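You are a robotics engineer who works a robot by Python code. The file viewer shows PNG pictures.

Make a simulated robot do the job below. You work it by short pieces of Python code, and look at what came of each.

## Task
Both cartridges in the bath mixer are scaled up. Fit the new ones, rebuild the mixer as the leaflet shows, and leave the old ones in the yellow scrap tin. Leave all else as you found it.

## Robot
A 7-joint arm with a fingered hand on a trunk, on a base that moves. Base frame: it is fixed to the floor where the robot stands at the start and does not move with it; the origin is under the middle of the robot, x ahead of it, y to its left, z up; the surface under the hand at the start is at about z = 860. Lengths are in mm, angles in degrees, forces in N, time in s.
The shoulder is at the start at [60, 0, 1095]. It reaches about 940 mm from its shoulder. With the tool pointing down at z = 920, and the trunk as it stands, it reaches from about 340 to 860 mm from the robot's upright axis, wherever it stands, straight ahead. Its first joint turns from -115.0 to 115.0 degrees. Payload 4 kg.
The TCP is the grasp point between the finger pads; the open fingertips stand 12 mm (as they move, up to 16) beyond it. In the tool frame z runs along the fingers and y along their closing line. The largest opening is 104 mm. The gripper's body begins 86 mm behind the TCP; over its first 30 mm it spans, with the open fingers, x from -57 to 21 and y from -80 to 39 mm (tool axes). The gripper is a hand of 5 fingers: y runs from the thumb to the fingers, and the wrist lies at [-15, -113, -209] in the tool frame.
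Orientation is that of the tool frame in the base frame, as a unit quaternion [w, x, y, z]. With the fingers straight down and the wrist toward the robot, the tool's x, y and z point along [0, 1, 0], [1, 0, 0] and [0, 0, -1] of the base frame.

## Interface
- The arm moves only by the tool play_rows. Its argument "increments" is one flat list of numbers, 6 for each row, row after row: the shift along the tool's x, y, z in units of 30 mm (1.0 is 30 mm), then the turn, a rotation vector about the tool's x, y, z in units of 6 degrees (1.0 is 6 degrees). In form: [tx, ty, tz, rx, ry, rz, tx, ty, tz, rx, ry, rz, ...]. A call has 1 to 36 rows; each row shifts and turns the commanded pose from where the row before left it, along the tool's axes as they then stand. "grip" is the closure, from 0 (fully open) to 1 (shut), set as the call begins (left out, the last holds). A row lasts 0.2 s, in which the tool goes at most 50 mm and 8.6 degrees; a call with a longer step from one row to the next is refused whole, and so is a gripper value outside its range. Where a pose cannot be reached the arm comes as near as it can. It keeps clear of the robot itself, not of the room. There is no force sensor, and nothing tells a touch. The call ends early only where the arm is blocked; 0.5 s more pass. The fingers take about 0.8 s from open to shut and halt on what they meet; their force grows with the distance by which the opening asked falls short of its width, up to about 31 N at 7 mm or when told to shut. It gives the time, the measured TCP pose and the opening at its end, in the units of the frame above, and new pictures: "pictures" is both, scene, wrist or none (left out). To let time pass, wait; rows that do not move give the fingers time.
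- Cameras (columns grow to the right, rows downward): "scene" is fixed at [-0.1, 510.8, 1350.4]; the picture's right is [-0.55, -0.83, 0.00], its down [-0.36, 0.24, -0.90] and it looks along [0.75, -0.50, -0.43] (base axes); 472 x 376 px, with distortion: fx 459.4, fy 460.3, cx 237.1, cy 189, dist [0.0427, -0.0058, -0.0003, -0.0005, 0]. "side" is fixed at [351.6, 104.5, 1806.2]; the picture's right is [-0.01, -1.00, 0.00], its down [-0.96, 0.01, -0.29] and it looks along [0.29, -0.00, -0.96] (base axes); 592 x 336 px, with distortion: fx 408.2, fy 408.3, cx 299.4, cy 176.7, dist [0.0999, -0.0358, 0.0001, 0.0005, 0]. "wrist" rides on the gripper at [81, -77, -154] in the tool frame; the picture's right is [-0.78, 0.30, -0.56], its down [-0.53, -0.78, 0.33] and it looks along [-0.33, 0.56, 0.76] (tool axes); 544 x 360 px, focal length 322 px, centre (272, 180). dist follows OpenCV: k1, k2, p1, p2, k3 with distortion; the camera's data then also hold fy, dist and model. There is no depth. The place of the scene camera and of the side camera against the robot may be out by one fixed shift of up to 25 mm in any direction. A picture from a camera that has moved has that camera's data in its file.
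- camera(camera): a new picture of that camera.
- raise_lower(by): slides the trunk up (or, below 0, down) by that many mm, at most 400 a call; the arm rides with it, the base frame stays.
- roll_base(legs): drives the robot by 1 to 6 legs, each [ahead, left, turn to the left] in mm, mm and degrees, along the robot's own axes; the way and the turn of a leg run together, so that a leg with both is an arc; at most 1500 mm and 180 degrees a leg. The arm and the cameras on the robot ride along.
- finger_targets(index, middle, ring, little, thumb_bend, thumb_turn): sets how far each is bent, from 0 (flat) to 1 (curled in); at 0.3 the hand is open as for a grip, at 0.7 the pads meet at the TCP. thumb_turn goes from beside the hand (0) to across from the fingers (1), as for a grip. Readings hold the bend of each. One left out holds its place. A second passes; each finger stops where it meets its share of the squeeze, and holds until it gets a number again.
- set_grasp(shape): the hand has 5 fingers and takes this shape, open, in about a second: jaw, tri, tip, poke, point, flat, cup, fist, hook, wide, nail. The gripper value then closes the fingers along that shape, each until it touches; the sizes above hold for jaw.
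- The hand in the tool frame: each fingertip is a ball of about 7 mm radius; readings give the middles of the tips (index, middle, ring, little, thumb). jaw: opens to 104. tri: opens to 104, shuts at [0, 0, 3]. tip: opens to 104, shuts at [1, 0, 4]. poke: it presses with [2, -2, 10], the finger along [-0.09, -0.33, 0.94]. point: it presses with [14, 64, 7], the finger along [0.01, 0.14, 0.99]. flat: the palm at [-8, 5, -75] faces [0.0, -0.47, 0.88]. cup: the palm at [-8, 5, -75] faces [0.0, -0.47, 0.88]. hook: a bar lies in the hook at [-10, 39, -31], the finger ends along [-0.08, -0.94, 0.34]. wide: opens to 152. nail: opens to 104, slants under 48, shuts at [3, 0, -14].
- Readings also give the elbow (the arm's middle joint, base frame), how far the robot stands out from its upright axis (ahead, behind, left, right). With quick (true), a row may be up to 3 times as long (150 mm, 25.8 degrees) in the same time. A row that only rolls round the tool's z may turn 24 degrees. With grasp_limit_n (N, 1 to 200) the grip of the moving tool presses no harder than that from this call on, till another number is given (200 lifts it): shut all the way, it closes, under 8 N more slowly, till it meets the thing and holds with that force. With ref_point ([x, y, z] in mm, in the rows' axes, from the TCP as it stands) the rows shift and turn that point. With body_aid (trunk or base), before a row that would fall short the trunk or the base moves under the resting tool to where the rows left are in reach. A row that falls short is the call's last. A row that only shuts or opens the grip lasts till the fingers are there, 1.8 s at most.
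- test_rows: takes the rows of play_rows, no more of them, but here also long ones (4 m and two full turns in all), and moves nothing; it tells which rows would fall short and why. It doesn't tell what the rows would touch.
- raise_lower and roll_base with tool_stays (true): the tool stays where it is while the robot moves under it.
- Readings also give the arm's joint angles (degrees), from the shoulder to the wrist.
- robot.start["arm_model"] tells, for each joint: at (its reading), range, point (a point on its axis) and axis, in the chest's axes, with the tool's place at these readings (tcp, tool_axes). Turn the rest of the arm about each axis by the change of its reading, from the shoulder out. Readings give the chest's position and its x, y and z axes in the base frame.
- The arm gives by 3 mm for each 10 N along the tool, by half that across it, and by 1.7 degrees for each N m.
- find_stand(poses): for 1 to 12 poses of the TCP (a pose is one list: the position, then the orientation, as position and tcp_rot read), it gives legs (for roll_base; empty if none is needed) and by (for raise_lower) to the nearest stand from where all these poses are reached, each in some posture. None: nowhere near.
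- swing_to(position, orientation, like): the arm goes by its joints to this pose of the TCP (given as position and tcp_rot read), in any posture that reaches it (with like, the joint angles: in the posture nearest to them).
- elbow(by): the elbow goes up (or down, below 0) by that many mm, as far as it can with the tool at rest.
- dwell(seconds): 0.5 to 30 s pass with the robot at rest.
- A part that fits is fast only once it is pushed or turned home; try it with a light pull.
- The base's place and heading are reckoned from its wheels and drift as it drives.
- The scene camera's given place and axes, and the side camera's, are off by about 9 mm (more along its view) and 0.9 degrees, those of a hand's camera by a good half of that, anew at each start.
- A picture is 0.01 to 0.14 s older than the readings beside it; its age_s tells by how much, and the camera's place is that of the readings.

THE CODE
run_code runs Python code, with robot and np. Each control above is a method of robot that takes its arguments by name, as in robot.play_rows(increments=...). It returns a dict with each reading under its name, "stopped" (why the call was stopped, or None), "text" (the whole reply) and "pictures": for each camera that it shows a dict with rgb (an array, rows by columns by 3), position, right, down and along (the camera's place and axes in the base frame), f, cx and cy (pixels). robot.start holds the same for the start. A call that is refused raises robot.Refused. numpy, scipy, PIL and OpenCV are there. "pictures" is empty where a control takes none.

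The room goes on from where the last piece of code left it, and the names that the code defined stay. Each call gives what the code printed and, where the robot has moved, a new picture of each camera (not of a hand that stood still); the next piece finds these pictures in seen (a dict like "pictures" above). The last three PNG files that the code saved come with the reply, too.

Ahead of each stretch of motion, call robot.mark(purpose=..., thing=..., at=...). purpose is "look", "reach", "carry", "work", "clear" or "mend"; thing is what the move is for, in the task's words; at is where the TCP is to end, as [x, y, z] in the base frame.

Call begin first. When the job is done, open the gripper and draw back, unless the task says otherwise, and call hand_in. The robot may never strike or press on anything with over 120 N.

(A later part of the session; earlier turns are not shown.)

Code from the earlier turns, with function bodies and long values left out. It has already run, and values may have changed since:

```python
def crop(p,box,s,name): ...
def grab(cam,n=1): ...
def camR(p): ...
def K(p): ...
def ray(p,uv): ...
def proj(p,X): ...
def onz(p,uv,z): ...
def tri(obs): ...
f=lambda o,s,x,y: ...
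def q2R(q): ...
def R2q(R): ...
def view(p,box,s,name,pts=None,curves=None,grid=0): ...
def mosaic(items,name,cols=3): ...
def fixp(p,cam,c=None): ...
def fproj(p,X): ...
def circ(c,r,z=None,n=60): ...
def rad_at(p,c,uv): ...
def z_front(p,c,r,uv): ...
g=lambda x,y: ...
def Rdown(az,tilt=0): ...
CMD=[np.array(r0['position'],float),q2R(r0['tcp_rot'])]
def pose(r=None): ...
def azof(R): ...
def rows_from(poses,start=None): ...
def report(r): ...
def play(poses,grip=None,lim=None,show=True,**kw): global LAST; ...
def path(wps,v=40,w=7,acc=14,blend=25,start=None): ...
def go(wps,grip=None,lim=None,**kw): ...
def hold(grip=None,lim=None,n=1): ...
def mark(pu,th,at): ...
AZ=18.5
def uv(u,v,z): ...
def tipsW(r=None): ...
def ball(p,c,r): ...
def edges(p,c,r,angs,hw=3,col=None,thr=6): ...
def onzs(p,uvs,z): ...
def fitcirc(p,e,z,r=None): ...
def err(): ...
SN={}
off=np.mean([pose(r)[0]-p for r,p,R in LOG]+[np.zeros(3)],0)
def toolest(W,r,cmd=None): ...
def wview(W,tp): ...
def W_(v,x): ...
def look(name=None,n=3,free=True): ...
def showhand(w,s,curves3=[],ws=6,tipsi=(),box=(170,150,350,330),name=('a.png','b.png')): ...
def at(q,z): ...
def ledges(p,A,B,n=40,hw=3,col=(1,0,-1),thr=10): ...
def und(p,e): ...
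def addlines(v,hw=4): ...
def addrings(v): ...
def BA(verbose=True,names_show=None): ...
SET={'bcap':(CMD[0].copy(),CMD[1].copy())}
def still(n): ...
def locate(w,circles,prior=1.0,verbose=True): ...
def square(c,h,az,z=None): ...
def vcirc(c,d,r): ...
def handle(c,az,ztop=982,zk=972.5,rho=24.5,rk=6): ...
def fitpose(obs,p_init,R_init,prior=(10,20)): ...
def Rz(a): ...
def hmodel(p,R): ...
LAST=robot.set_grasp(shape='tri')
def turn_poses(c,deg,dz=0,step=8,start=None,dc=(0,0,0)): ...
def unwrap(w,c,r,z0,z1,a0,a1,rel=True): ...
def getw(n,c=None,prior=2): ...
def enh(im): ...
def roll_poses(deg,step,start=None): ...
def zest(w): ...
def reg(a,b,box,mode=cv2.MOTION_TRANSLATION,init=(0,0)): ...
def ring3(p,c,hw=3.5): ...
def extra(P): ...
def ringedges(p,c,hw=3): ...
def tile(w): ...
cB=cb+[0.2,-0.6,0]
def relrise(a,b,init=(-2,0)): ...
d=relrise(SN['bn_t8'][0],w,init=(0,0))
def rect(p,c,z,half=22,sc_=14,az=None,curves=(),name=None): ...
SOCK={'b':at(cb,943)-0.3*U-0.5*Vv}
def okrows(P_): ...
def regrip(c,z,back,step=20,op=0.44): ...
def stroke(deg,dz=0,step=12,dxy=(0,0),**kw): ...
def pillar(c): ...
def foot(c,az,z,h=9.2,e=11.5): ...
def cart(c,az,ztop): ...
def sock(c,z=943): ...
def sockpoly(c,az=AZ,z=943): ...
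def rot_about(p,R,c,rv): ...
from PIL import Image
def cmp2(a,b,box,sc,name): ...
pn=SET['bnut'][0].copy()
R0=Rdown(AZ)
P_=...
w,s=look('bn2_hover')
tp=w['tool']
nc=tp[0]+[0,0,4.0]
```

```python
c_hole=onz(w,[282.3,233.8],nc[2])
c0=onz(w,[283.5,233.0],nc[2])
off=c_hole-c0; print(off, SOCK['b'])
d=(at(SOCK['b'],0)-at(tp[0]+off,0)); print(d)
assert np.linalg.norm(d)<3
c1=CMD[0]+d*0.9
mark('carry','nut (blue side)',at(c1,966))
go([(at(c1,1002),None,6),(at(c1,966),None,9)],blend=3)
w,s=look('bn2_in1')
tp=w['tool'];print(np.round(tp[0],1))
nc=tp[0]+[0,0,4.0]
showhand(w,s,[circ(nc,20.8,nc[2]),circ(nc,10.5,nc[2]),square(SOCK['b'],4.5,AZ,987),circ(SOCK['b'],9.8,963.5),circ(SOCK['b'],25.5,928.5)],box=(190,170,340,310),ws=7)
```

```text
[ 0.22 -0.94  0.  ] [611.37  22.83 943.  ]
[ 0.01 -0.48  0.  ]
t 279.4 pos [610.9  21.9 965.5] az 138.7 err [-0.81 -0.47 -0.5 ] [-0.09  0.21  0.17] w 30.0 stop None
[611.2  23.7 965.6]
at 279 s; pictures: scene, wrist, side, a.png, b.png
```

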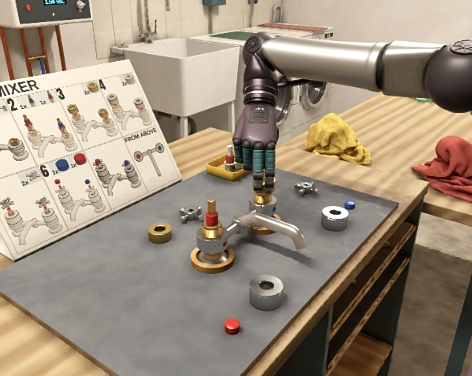

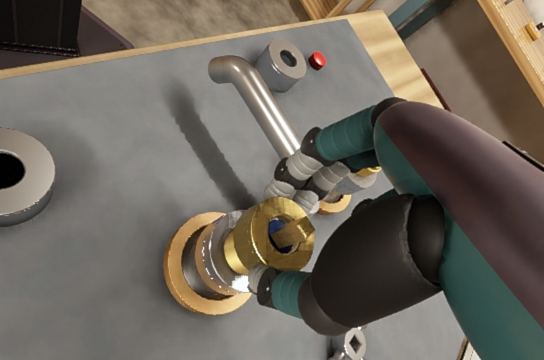

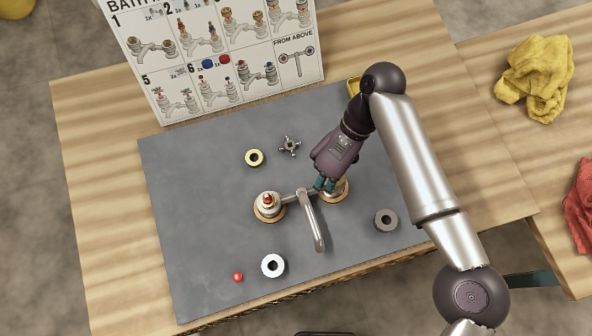

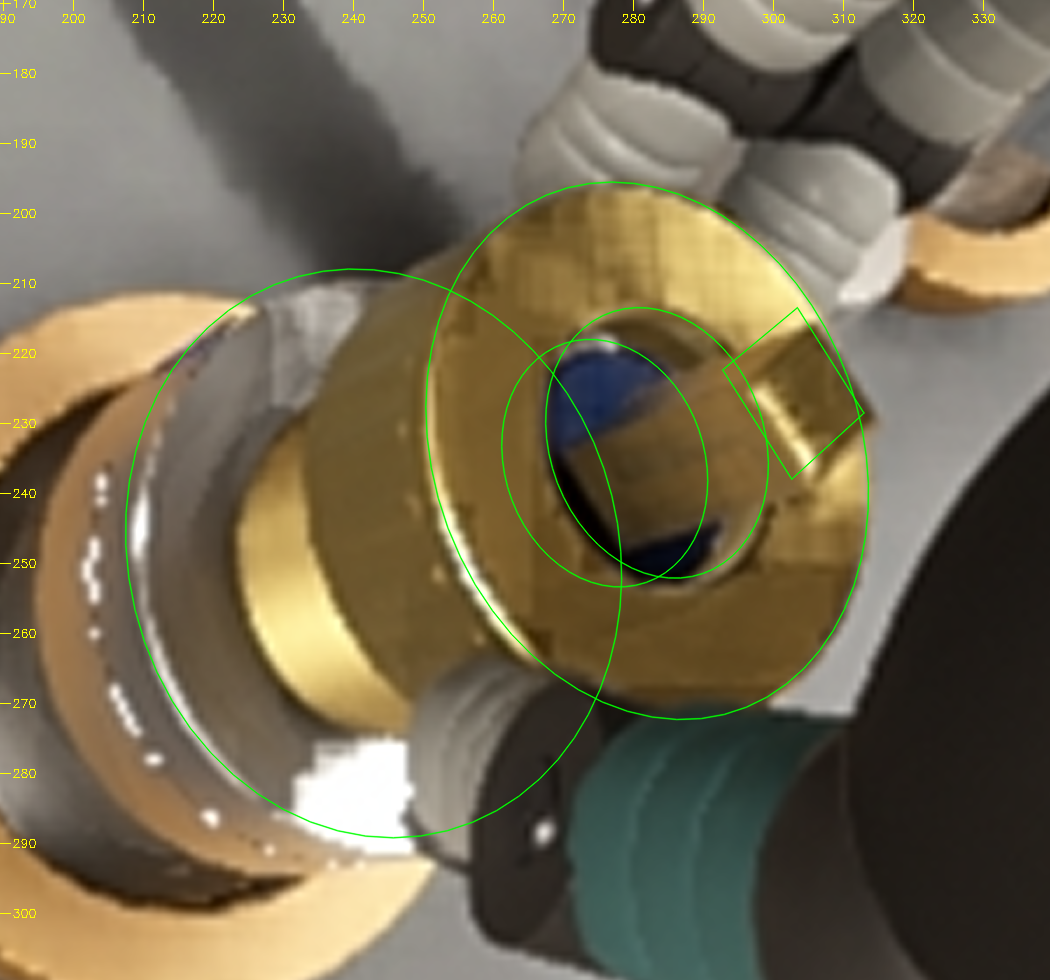

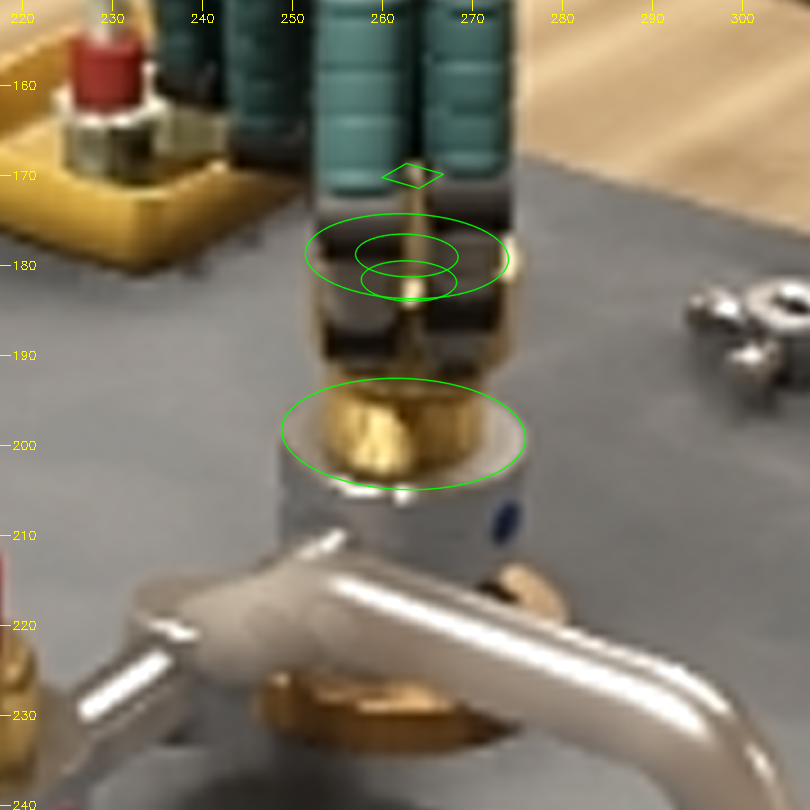

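```python
d=onz(w,[283.5+1.6,233.0+0.1],nc[2])-onz(w,[283.5,233.0],nc[2]); print(d)
c1=CMD[0]+d*0.8
mark('carry','nut (blue side)',at(c1,949))
go([(at(c1,963),None,3),(at(c1,949),None,4)],blend=1)
w,s=look('bn2_in2',free=False)
tp=w['tool'];print(np.round(tp[0],1))
nc=tp[0]+[0,0,4.0]
showhand(w,s,[circ(nc,20.8,nc[2]),circ(nc,10.5,nc[2]),square(SOCK['b'],4.5,AZ,987),circ(SOCK['b'],9.8,963.5),circ(SOCK['b'],25.5,928.5)],box=(190,170,340,310),ws=7)
for k in SN:
    if k.startswith('bn_'): print(k,np.round(SN[k][0]['cmd'][0],1),round(azof(SN[k][0]['cmd'][1]),1),SN[k][0]['r']['position'],SN[k][0]['r']['width'])
```

```text
[0.29 1.02 0.  ]
t 280.9 pos [610.9  23.6 950.4] az 138.7 err [-1.04  0.41  1.4 ] [-0.09  0.21  0.17] w 29.6 stop None
[611.   25.6 949.4]
bn_pre [612.4  22.1 945. ] -26.5 [613.1, 22.9, 944.1] 64.4
bn_grip [612.4  22.1 945. ] -26.5 [612.9, 22.8, 943.6] 32.3
bn_up1 [612.4  22.1 948. ] -26.5 [612.9, 22.7, 944.2] 31.7
bn_t1 [612.6  23.6 946.5] 18.5 [612.7, 24.7, 944.7] 26.5
bn_t2 [611.1  23.8 948. ] 63.5 [610.4, 23.5, 944.9] 25.6
bn_t3 [609.7  21.9 948.8] 138.5 [609.4, 23.2, 945.3] 25.3
bn_r1 [611.5  21.9 946. ] -101.5 [610.8, 22.7, 945.2] 58.2
bn_g2 [611.5  21.9 946. ] -101.5 [610.8, 22.4, 945.2] 29.7
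bn_t4 [611.5  21.9 948. ] 18.5 [611.7, 21.3, 945.8] 28.5
bn_t5 [611.2  22.3 949.5] 138.5 [611.2, 22.9, 947.9] 29.1
bn_g3 [611.7  22.8 947.3] -101.5 [610.8, 23.5, 946.5] 36.0
bn_t6 [611.7  22.8 950.5] 48.5 [610.9, 21.5, 949.1] 30.0
bn_up2 [612.1  23.6 954.5] 48.5 [611.0, 21.6, 949.5] 30.0
bn_t7 [611.8  22.6 953. ] 138.5 [611.5, 24.3, 950.4] 28.9
bn_g4 [611.7  22.8 948.6] -101.5 [612.0, 23.3, 947.8] 29.8
bn_t8 [611.7  22.8 951.8] 18.5 [611.5, 23.5, 949.2] 29.1
bn_t9 [611.7  22.8 952.8] 138.5 [611.3, 23.3, 949.0] 28.5
bn_g5 [611.7  22.8 949.6] -101.5 [611.4, 22.2, 947.4] 33.5
bn_t10 [611.7  22.8 953. ] 18.5 [611.7, 21.8, 949.5] 29.4
bn_t11 [611.7  22.8 953.8] 138.5 [610.4, 24.5, 951.9] 31.7
bn_up3 [611.7  22.8 967.8] 138.5 [612.0, 22.7, 966.7] 30.5
bn_down [640.2 -62.2 888.8] 18.5 [639.6, -62.0, 888.7] 29.7
bn_rel [640.2 -62.2 888.8] 18.5 [639.7, -62.0, 888.8] 57.3
at 281 s; pictures: scene, wrist, side, a.png, b.png
```

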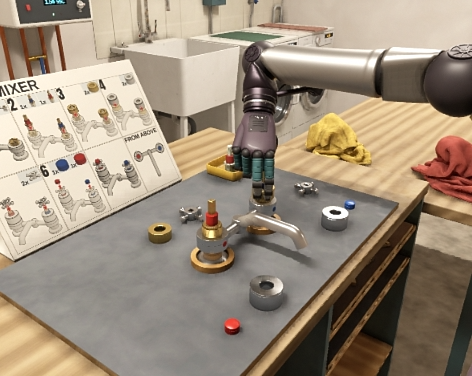

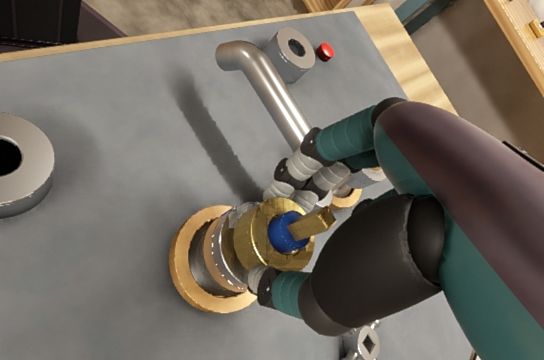

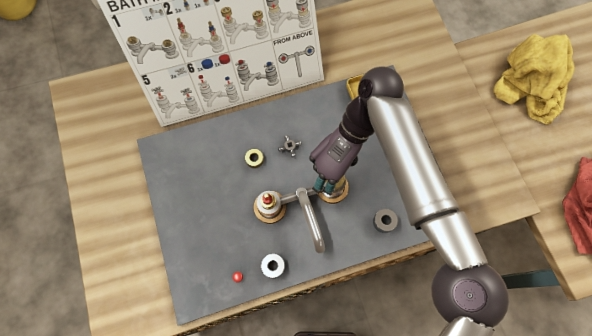

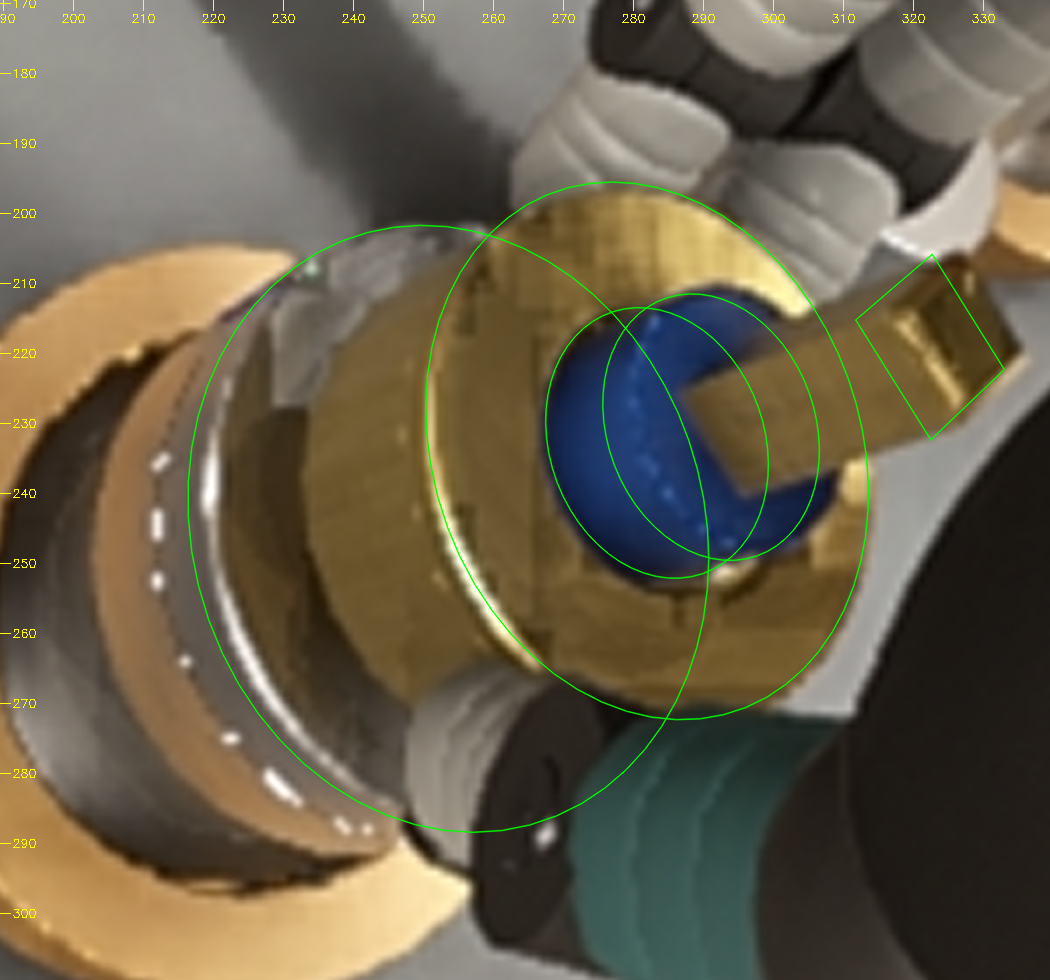

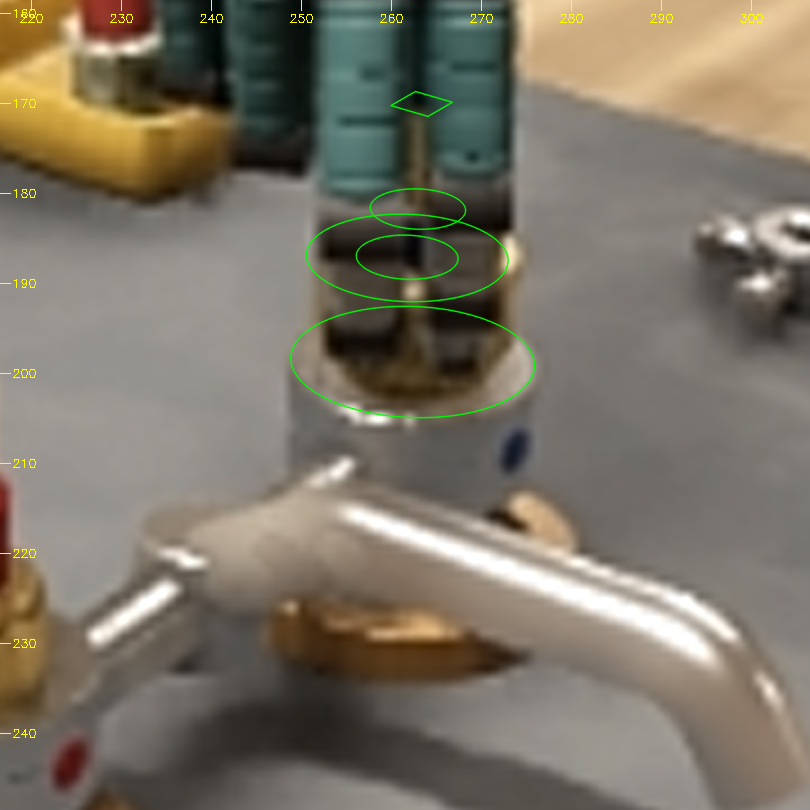

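```python
mark('work','nut (blue side)',at(cB,948))
P_=[(at(cB,947.6),CMD[1])]; P_+=roll_poses(-120,12,start=P_[-1])[:-1]
P_=[(at(cB,947.6),CMD[1])]; P_+=turn_poses(cB,-275,dz=-1.0,step=12,start=P_[-1])
print(len(P_)); okrows(P_); play(P_)
w,s=look('bn2_t1',free=False)
tp=w['tool'];print(np.round(tp[0],1),LAST["joints allow a turn about the tool's z of"],LAST['fingertips'])
nc=tp[0]+[0,0,4.0]
showhand(w,s,[circ(nc,20.8,nc[2]),circ(nc,10.5,nc[2]),square(SOCK['b'],4.5,AZ,987),circ(SOCK['b'],9.8,963.5),circ(SOCK['b'],25.5,928.5)],box=(190,170,340,310),ws=7)
```

```text
25
t 286.4 pos [610.7  24.6 948.3] az -136.3 err [-1.   1.8  1.7] [-0.32  0.14  0.24] w 29.7 stop None
[609.2  26.1 948.7] [40.0, -320.0] [[9.8, 22.9, 4.2], [-10.3, 21.4, 4.2], [-24.6, -3.4, -66.4], [-36.9, -6.0, -71.0], [1.5, -25.1, 3.4]]
at 286 s; pictures: scene, wrist, side, a.png, b.png
```

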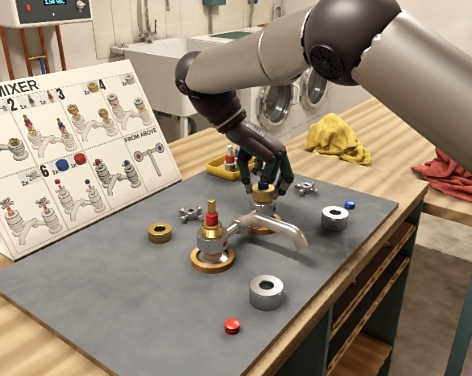

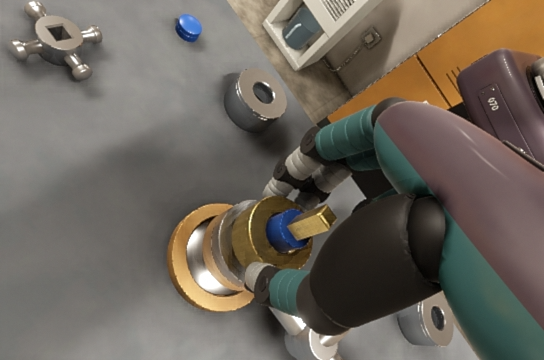

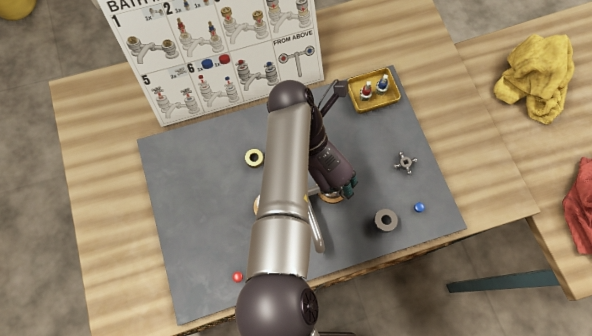

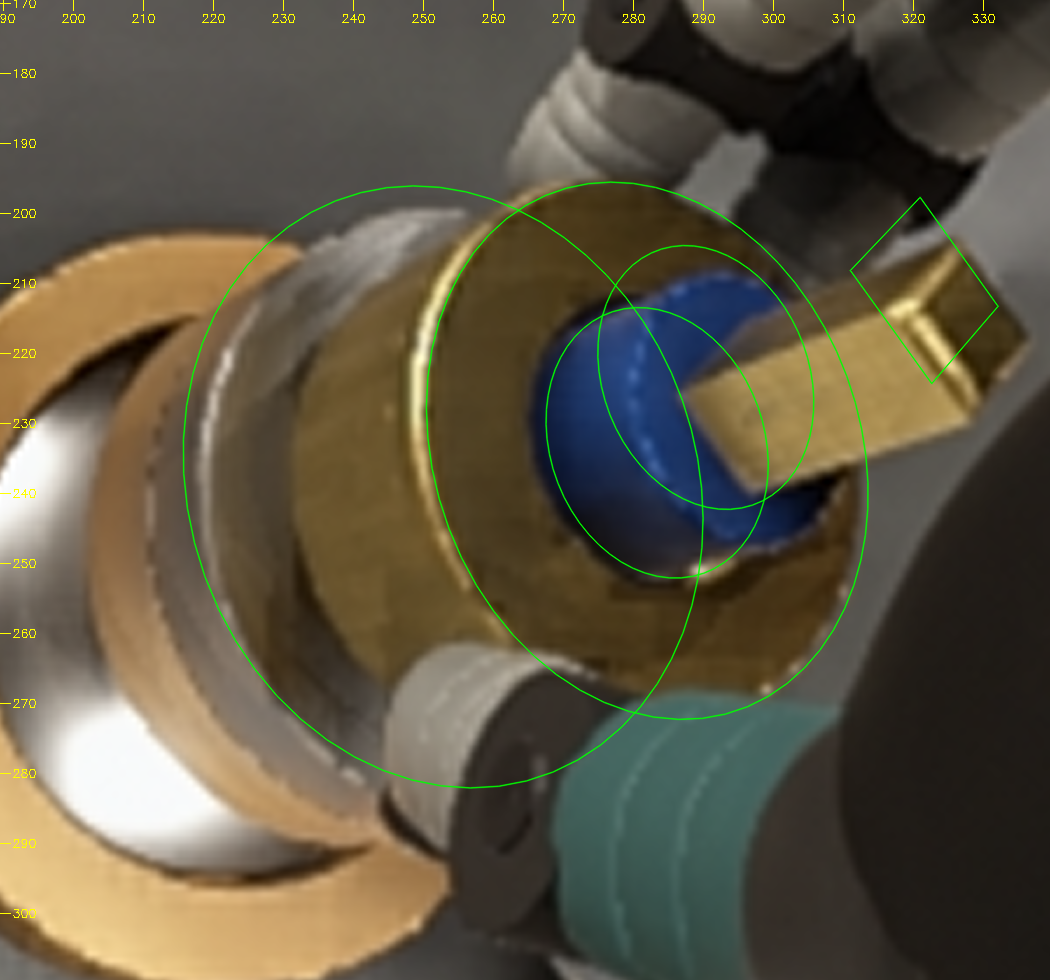

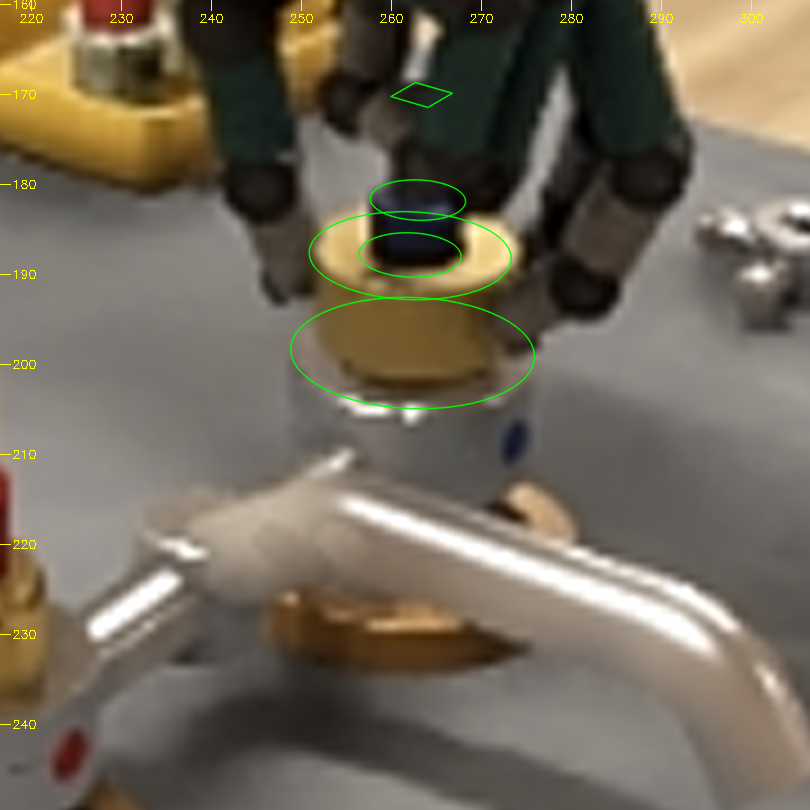

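```python
print(relrise(SN['bn2_in2'][0],SN['bn2_t1'][0],init=(0,0)))
def screw(c,z,deg,name,lim=25,dz=-1.2,bias=-1.2,back=None):
    regrip(c,z,deg if back is None else back)
    hold(grip=1,lim=lim)
    wg,_=look(name+'_g',free=False)
    P_=[(at(c,z+bias),CMD[1])]; P_+=turn_poses(c,-deg,dz=dz,step=12,start=P_[-1]); okrows(P_); play(P_)
    w,s=look(name,free=False); print(np.round(w['tool'][0],1),LAST['fingertips'][:2],LAST['fingertips'][4]); return w,s
w,s=screw(cB,948.6,275,'bn2_t2')
print(relrise(SN['bn2_t1'][0],SN['bn2_t2'][0],init=(0,0)))
print(relrise(SN['bn2_in2'][0],SN['bn2_t2_g'][0],init=(0,0)))
Image.fromarray(np.vstack([np.hstack([tile(SN[k][0]) for k in ks]) for ks in (('bn2_in2','bn2_t2_g'),('bn2_t1','bn2_t2'))])).save('a.png')
```

```text
(array([2.53, 0.98]), (array([-2.32, -1.83]), 0.898), (array([ 0.21, -0.85]), 0.7))
t 290.9 pos [610.1  23.5 949.6] az 138.4 err [-1.6  0.7  1. ] [ 0.21  0.09 -0.09] w 58.8 stop None
t 292.7 pos [610.4  23.3 949.1] az 138.4 err [-1.3  0.5  0.5] [ 0.06  0.15 -0.09] w 30.1 stop None
t 298.3 pos [610.2  22.6 947.5] az -136.9 err [-1.5 -0.2  1.3] [-0.48 -0.54 -0.42] w 29.7 stop None
[609.3  24.2 947.2] [[7.9, 22.3, 3.7], [-10.0, 21.2, 2.9]] [-0.2, -25.2, 3.3]
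(array([ 0.83, -0.88]), (array([1.4 , 2.98]), 0.96), (array([2.23, 2.09]), 0.966))
(array([ 1.15, -0.27]), (array([-0.83,  1.49]), 0.965), (array([0.32, 1.22]), 0.922))
at 298 s; pictures: scene, wrist, side, a.png
```

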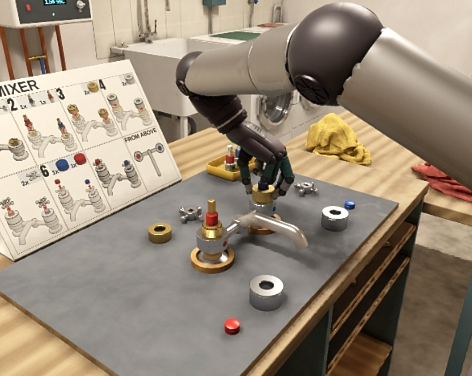

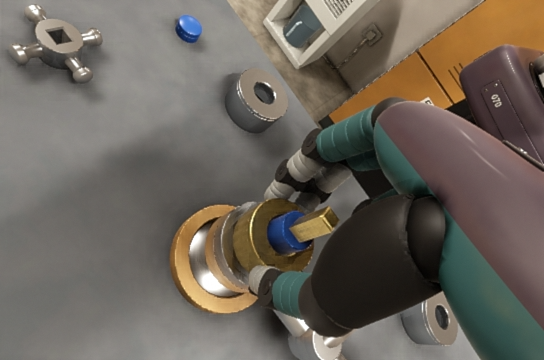

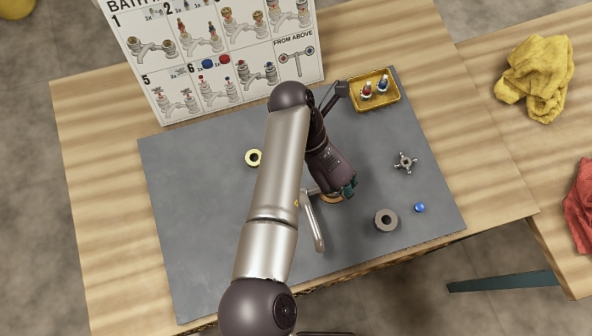

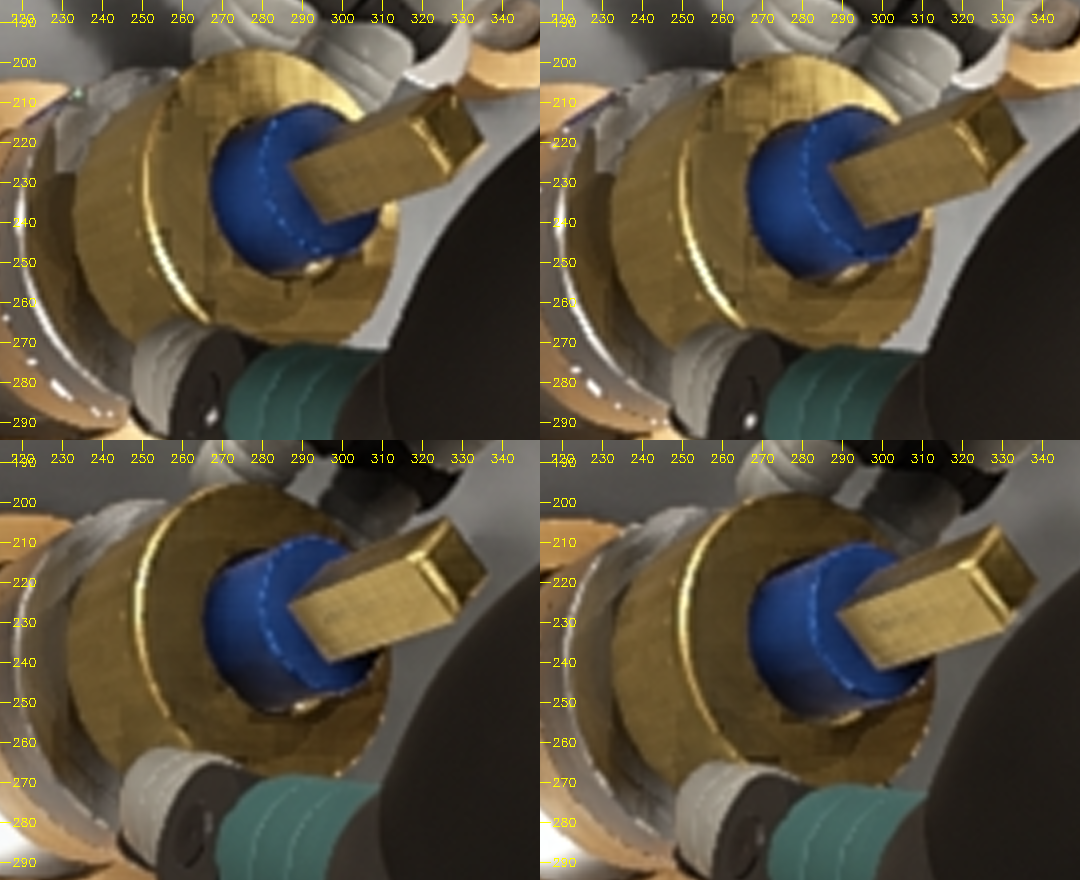

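```python
print(LAST['elbow'],LAST['joint angles'])
w,s=screw(cB,947.0,275,'bn2_t3')
print(LAST['elbow'],LAST['joint angles'])
print(relrise(SN['bn2_t2'][0],SN['bn2_t3'][0],init=(0,0)))
print(relrise(SN['bn2_t2_g'][0],SN['bn2_t3_g'][0],init=(0,0)))
Image.fromarray(np.vstack([np.hstack([tile(SN[k][0]) for k in ks]) for ks in (('bn2_t2_g','bn2_t3_g'),('bn2_t2','bn2_t3'))])).save('a.png')
```

```text
[342.5, 146.6, 1240.7] [-27.6, 65.4, -44.2, 50.4, 12.8, 100.6, 131.8]
t 303.6 pos [610.7  23.8 946.5] az 138.4 err [-1.   1.  -0.5] [ 0.2  -0.16 -0.09] w 59.1 stop None
t 305.6 pos [610.6  23.4 946.5] az 138.2 err [-1.1  0.6 -0.5] [ 0.1   0.05 -0.34] w 29.7 stop None
t 311.2 pos [611.4  23.2 944.6] az -137.2 err [-0.3  0.4  0. ] [-0.45 -0.18 -0.68] w 29.1 stop None
[610.2  24.6 945.3] [[8.6, 22.3, 4.3], [-7.6, 23.3, 3.9]] [1.0, -24.7, 2.7]
[342.7, 161.7, 1220.3] [-30.1, 68.7, -53.6, 50.1, 20.7, 102.1, 128.2]
(array([ 1.25, -0.64]), (array([ 2.29, -0.68]), 0.968), (array([ 3.54, -1.32]), 0.964))
(array([ 1.93, -0.22]), (array([ 1.83, -1.23]), 0.948), (array([ 3.76, -1.46]), 0.886))
at 311 s; pictures: scene, wrist, side, a.png
```

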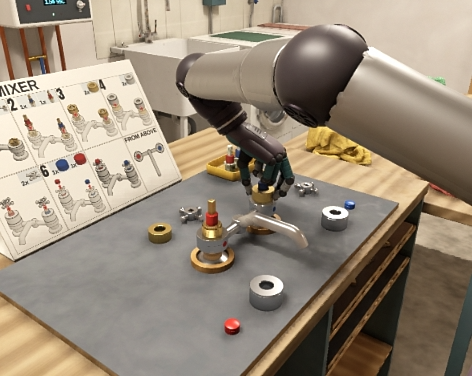

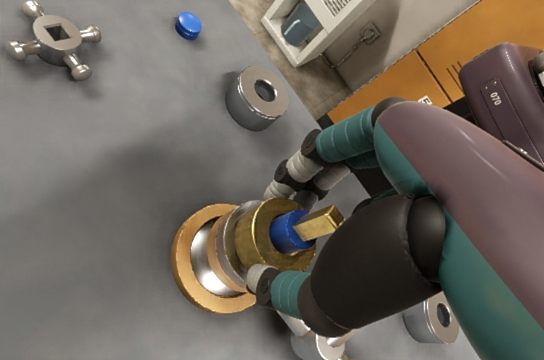

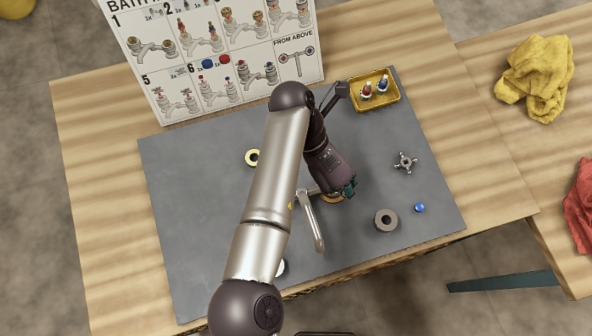

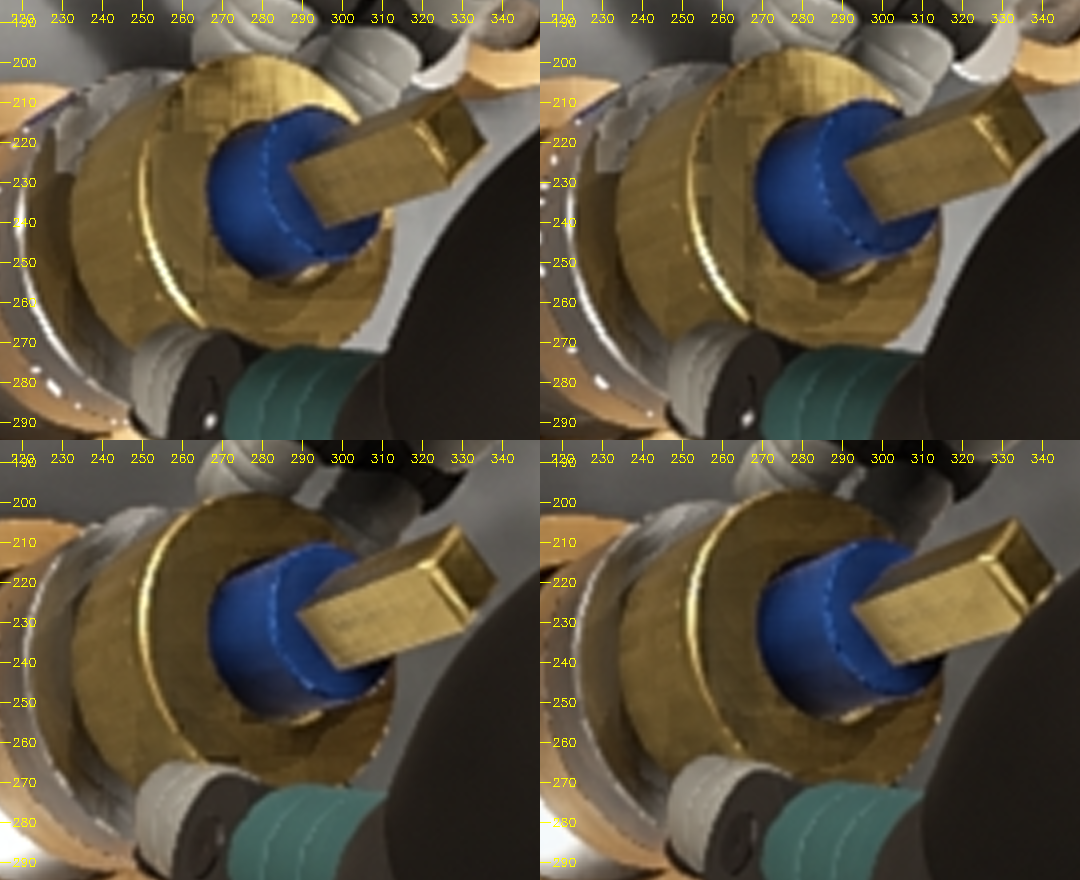

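```python
w,s=screw(cB,946.2,275,'bn2_t4',bias=-0.8,dz=-1.0)
print(LAST['elbow'],LAST['joint angles'])
print(relrise(SN['bn2_t3'][0],SN['bn2_t4'][0],init=(0,0)))
print(relrise(SN['bn2_t3_g'][0],SN['bn2_t4_g'][0],init=(0,0)))
Image.fromarray(np.vstack([np.hstack([tile(SN[k][0]) for k in ks]) for ks in (('bn2_t3_g','bn2_t4_g'),('bn2_t3','bn2_t4'))])).save('a.png')
```

```text
t 315.7 pos [610.2  23.4 944.9] az 138.1 err [-1.5  0.6 -1.3] [ 0.15 -0.06 -0.45] w 59.5 stop None
t 317.5 pos [611.1  22.8 944.2] az 138.0 err [-0.6  0.  -2. ] [ 0.1   0.05 -0.49] w 32.6 stop None
t 323.1 pos [611.4  21.9 944.3] az -136.8 err [-0.3 -0.9 -0.1] [-0.15 -0.06 -0.27] w 29.3 stop None
[610.1  24.8 944.5] [[9.2, 21.8, 3.7], [-9.2, 23.5, 4.0]] [1.0, -26.2, 3.3]
[342.9, 177.7, 1204.8] [-32.4, 71.6, -61.8, 50.6, 27.5, 103.2, 124.4]
(array([ 1.11, -0.88]), (array([-0.16,  0.04]), 0.993), (array([ 0.95, -0.85]), 0.964))
(array([1.91, 0.78]), (array([ 0.76, -0.23]), 0.948), (array([2.67, 0.55]), 0.892))
at 323 s; pictures: scene, wrist, side, a.png
```

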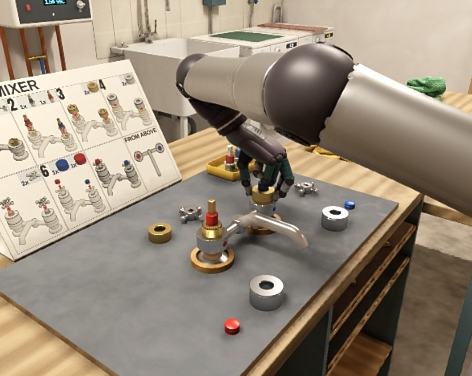

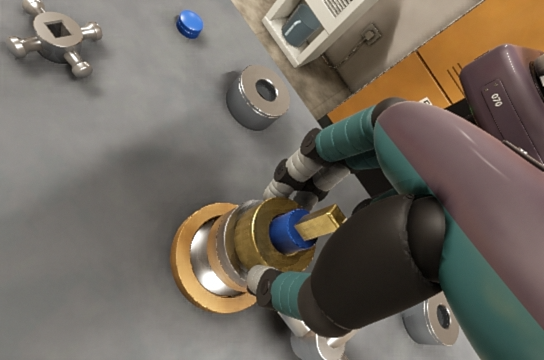

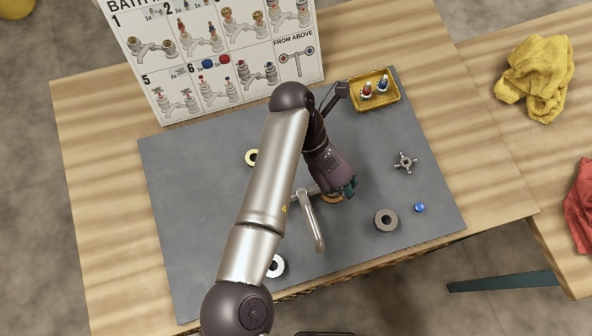

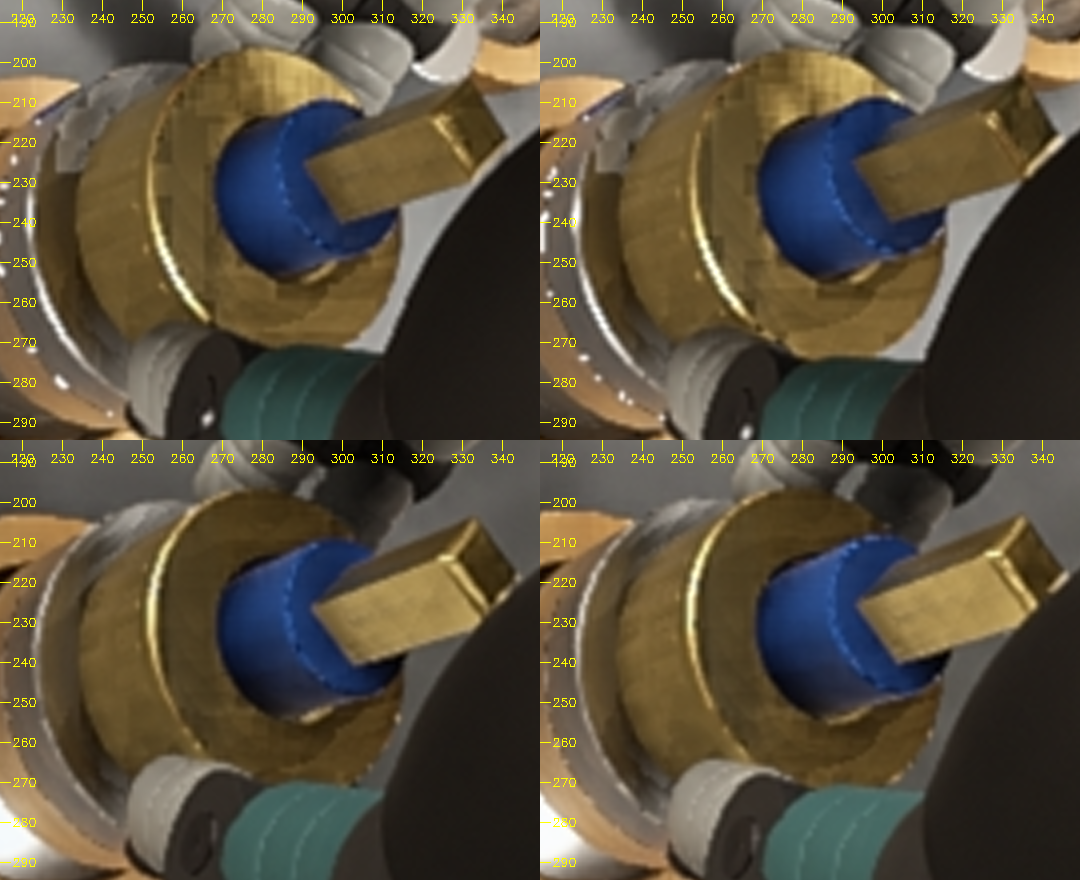

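```python
w,s=screw(cB,945.4,110,'bn2_t5',bias=-0.6,dz=-0.4,back=200)
print(LAST['elbow'],LAST['joint angles'])
print(azof(CMD[1]))
Image.fromarray(np.vstack([np.hstack([tile(SN[k][0]) for k in ks]) for ks in (('bn_t2','bn2_t5_g'),('bn_grip','bn2_t5'))])).save('a.png')
print(relrise(SN['bn_t2'][0],SN['bn2_t5_g'][0],init=(0,0)))
print(relrise(SN['bn_grip'][0],SN['bn2_t5'][0],init=(0,0)))
```

```text
t 326.8 pos [609.6  24.1 945.3] az 63.2 err [-2.1  1.3 -0.1] [ 0.11 -0.03 -0.32] w 59.4 stop None
t 328.6 pos [610.5  24.1 945.4] az 63.1 err [-1.2  1.3  0. ] [ 0.25  0.06 -0.43] w 31.7 stop None
t 331.6 pos [609.8  19.6 946.1] az -46.2 err [-1.9 -3.2  1.7] [-0.09 -0.4   0.29] w 27.3 stop None
[608.7  19.4 945.1] [[9.2, 22.9, 3.6], [-8.6, 20.3, 2.4]] [-6.1, -23.5, 1.7]
[230.4, 225.2, 1300.6] [-53.2, 54.0, -63.3, 95.8, 28.8, 31.7, 37.7]
-46.49999999999997
(array([-0.2 , -1.04]), (array([ 1.47, -1.11]), 0.998), (array([ 1.27, -2.15]), 0.942))
Traceback (most recent call last):
  File "code89", line 6, in <module>
    print(relrise(SN['bn_grip'][0],SN['bn2_t5'][0],init=(0,0)))
          ~~~~~~~^^^^^^^^^^^^^^^^^^^^^^^^^^^^^^^^^^^^^^^^^^^^^
  File "code50", line 3, in relrise
    h=reg(a,b,(260,222,278,254),init=init);c=reg(a,b,(275,214,295,244),init=init); return c[0]-h[0],h,c
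  File "code42", line 6, in reg
    cc_,M=cv2.findTransformECC(A[y0:y1,x0:x1],B,M,mode,(3,100,1e-5),None,3); return M[:,2]-[x0,y0],round(cc_,3)
          ~~~~~~~~~~~~~~~~~~~~^^^^^^^^^^^^^^^^^^^^^^^^^^^^^^^^^^^^^^^^^^^^^
cv2.error: OpenCV(4.12.0) /io/opencv/modules/video/src/ecc.cpp:589: error: (-7:Iterations do not converge) The algorithm stopped before its convergence. The correlation is going to be minimized. Images may be uncorrelated or non-overlapped in function 'findTransformECC'
at 332 s; pictures: scene, wrist, side, a.png
```

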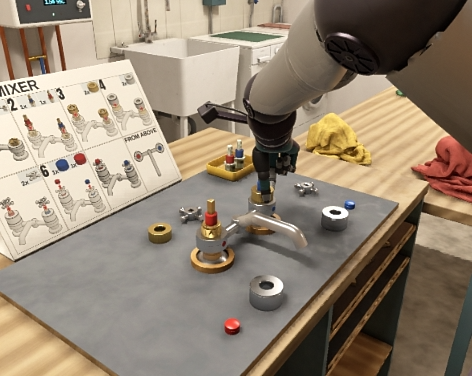

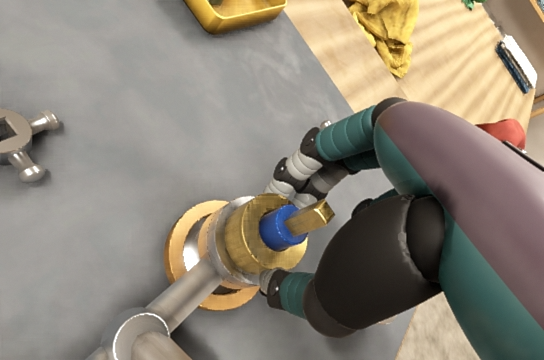

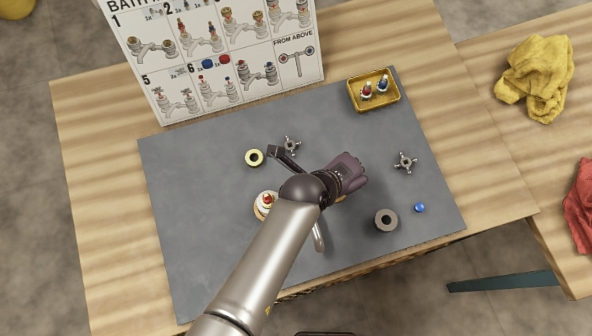

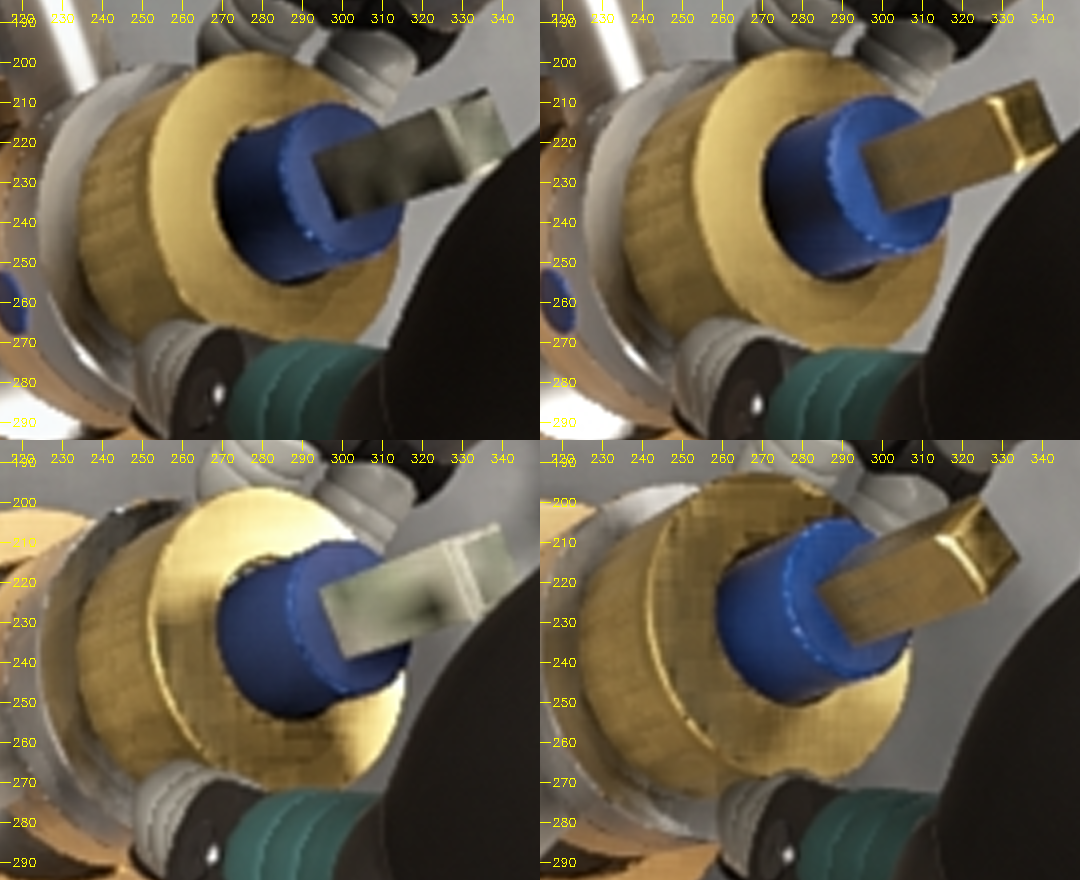

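```python
mark('clear','nut (blue side)',at(cB,1012))
play([(at(cB,945.4),CMD[1])]*4,grip=0.44)
w,s=look('bn2_rel',free=False)
pn=SET['rnut'][0].copy()
mark('reach','nut (red side)',at(pn,912))
P_=path([(at(cB,1008),Rdown(-40),22),(at(pn,1008),R0),(at(pn,912),R0)],blend=22,w=8)
okrows(P_); play(P_,grip=0.45)
print(LAST['elbow'],LAST['joint angles'])
w,s=look('rn2_pre')
print(np.round(w['tool'][0],1))
view(SN['bn2_rel'][0],(190,170,350,310),6,'b.png',grid=10)
rect(w,pn,892.6,half=28,name='c.png',curves=[circ(pn,20.8,892.6),circ(pn,10.5,892.6)]);
```

```text
t 333.5 pos [609.7  24.5 945.3] az -46.8 err [-2.   1.7 -0.1] [ 0.11  0.04 -0.32] w 58.8 stop None
t 337.1 pos [680.4 204.7 910.9] az 17.7 err [-2.2  -0.36 -1.1 ] [ 0.07  0.09 -0.77] w 58.3 stop None
[294.4, 117.5, 1328.2] [-26.4, 48.5, -15.4, 79.3, 34.3, 18.5, -27.3]
[681.4 204.7 911.2]
at 337 s; pictures: scene, wrist, side, b.png, c.png
```

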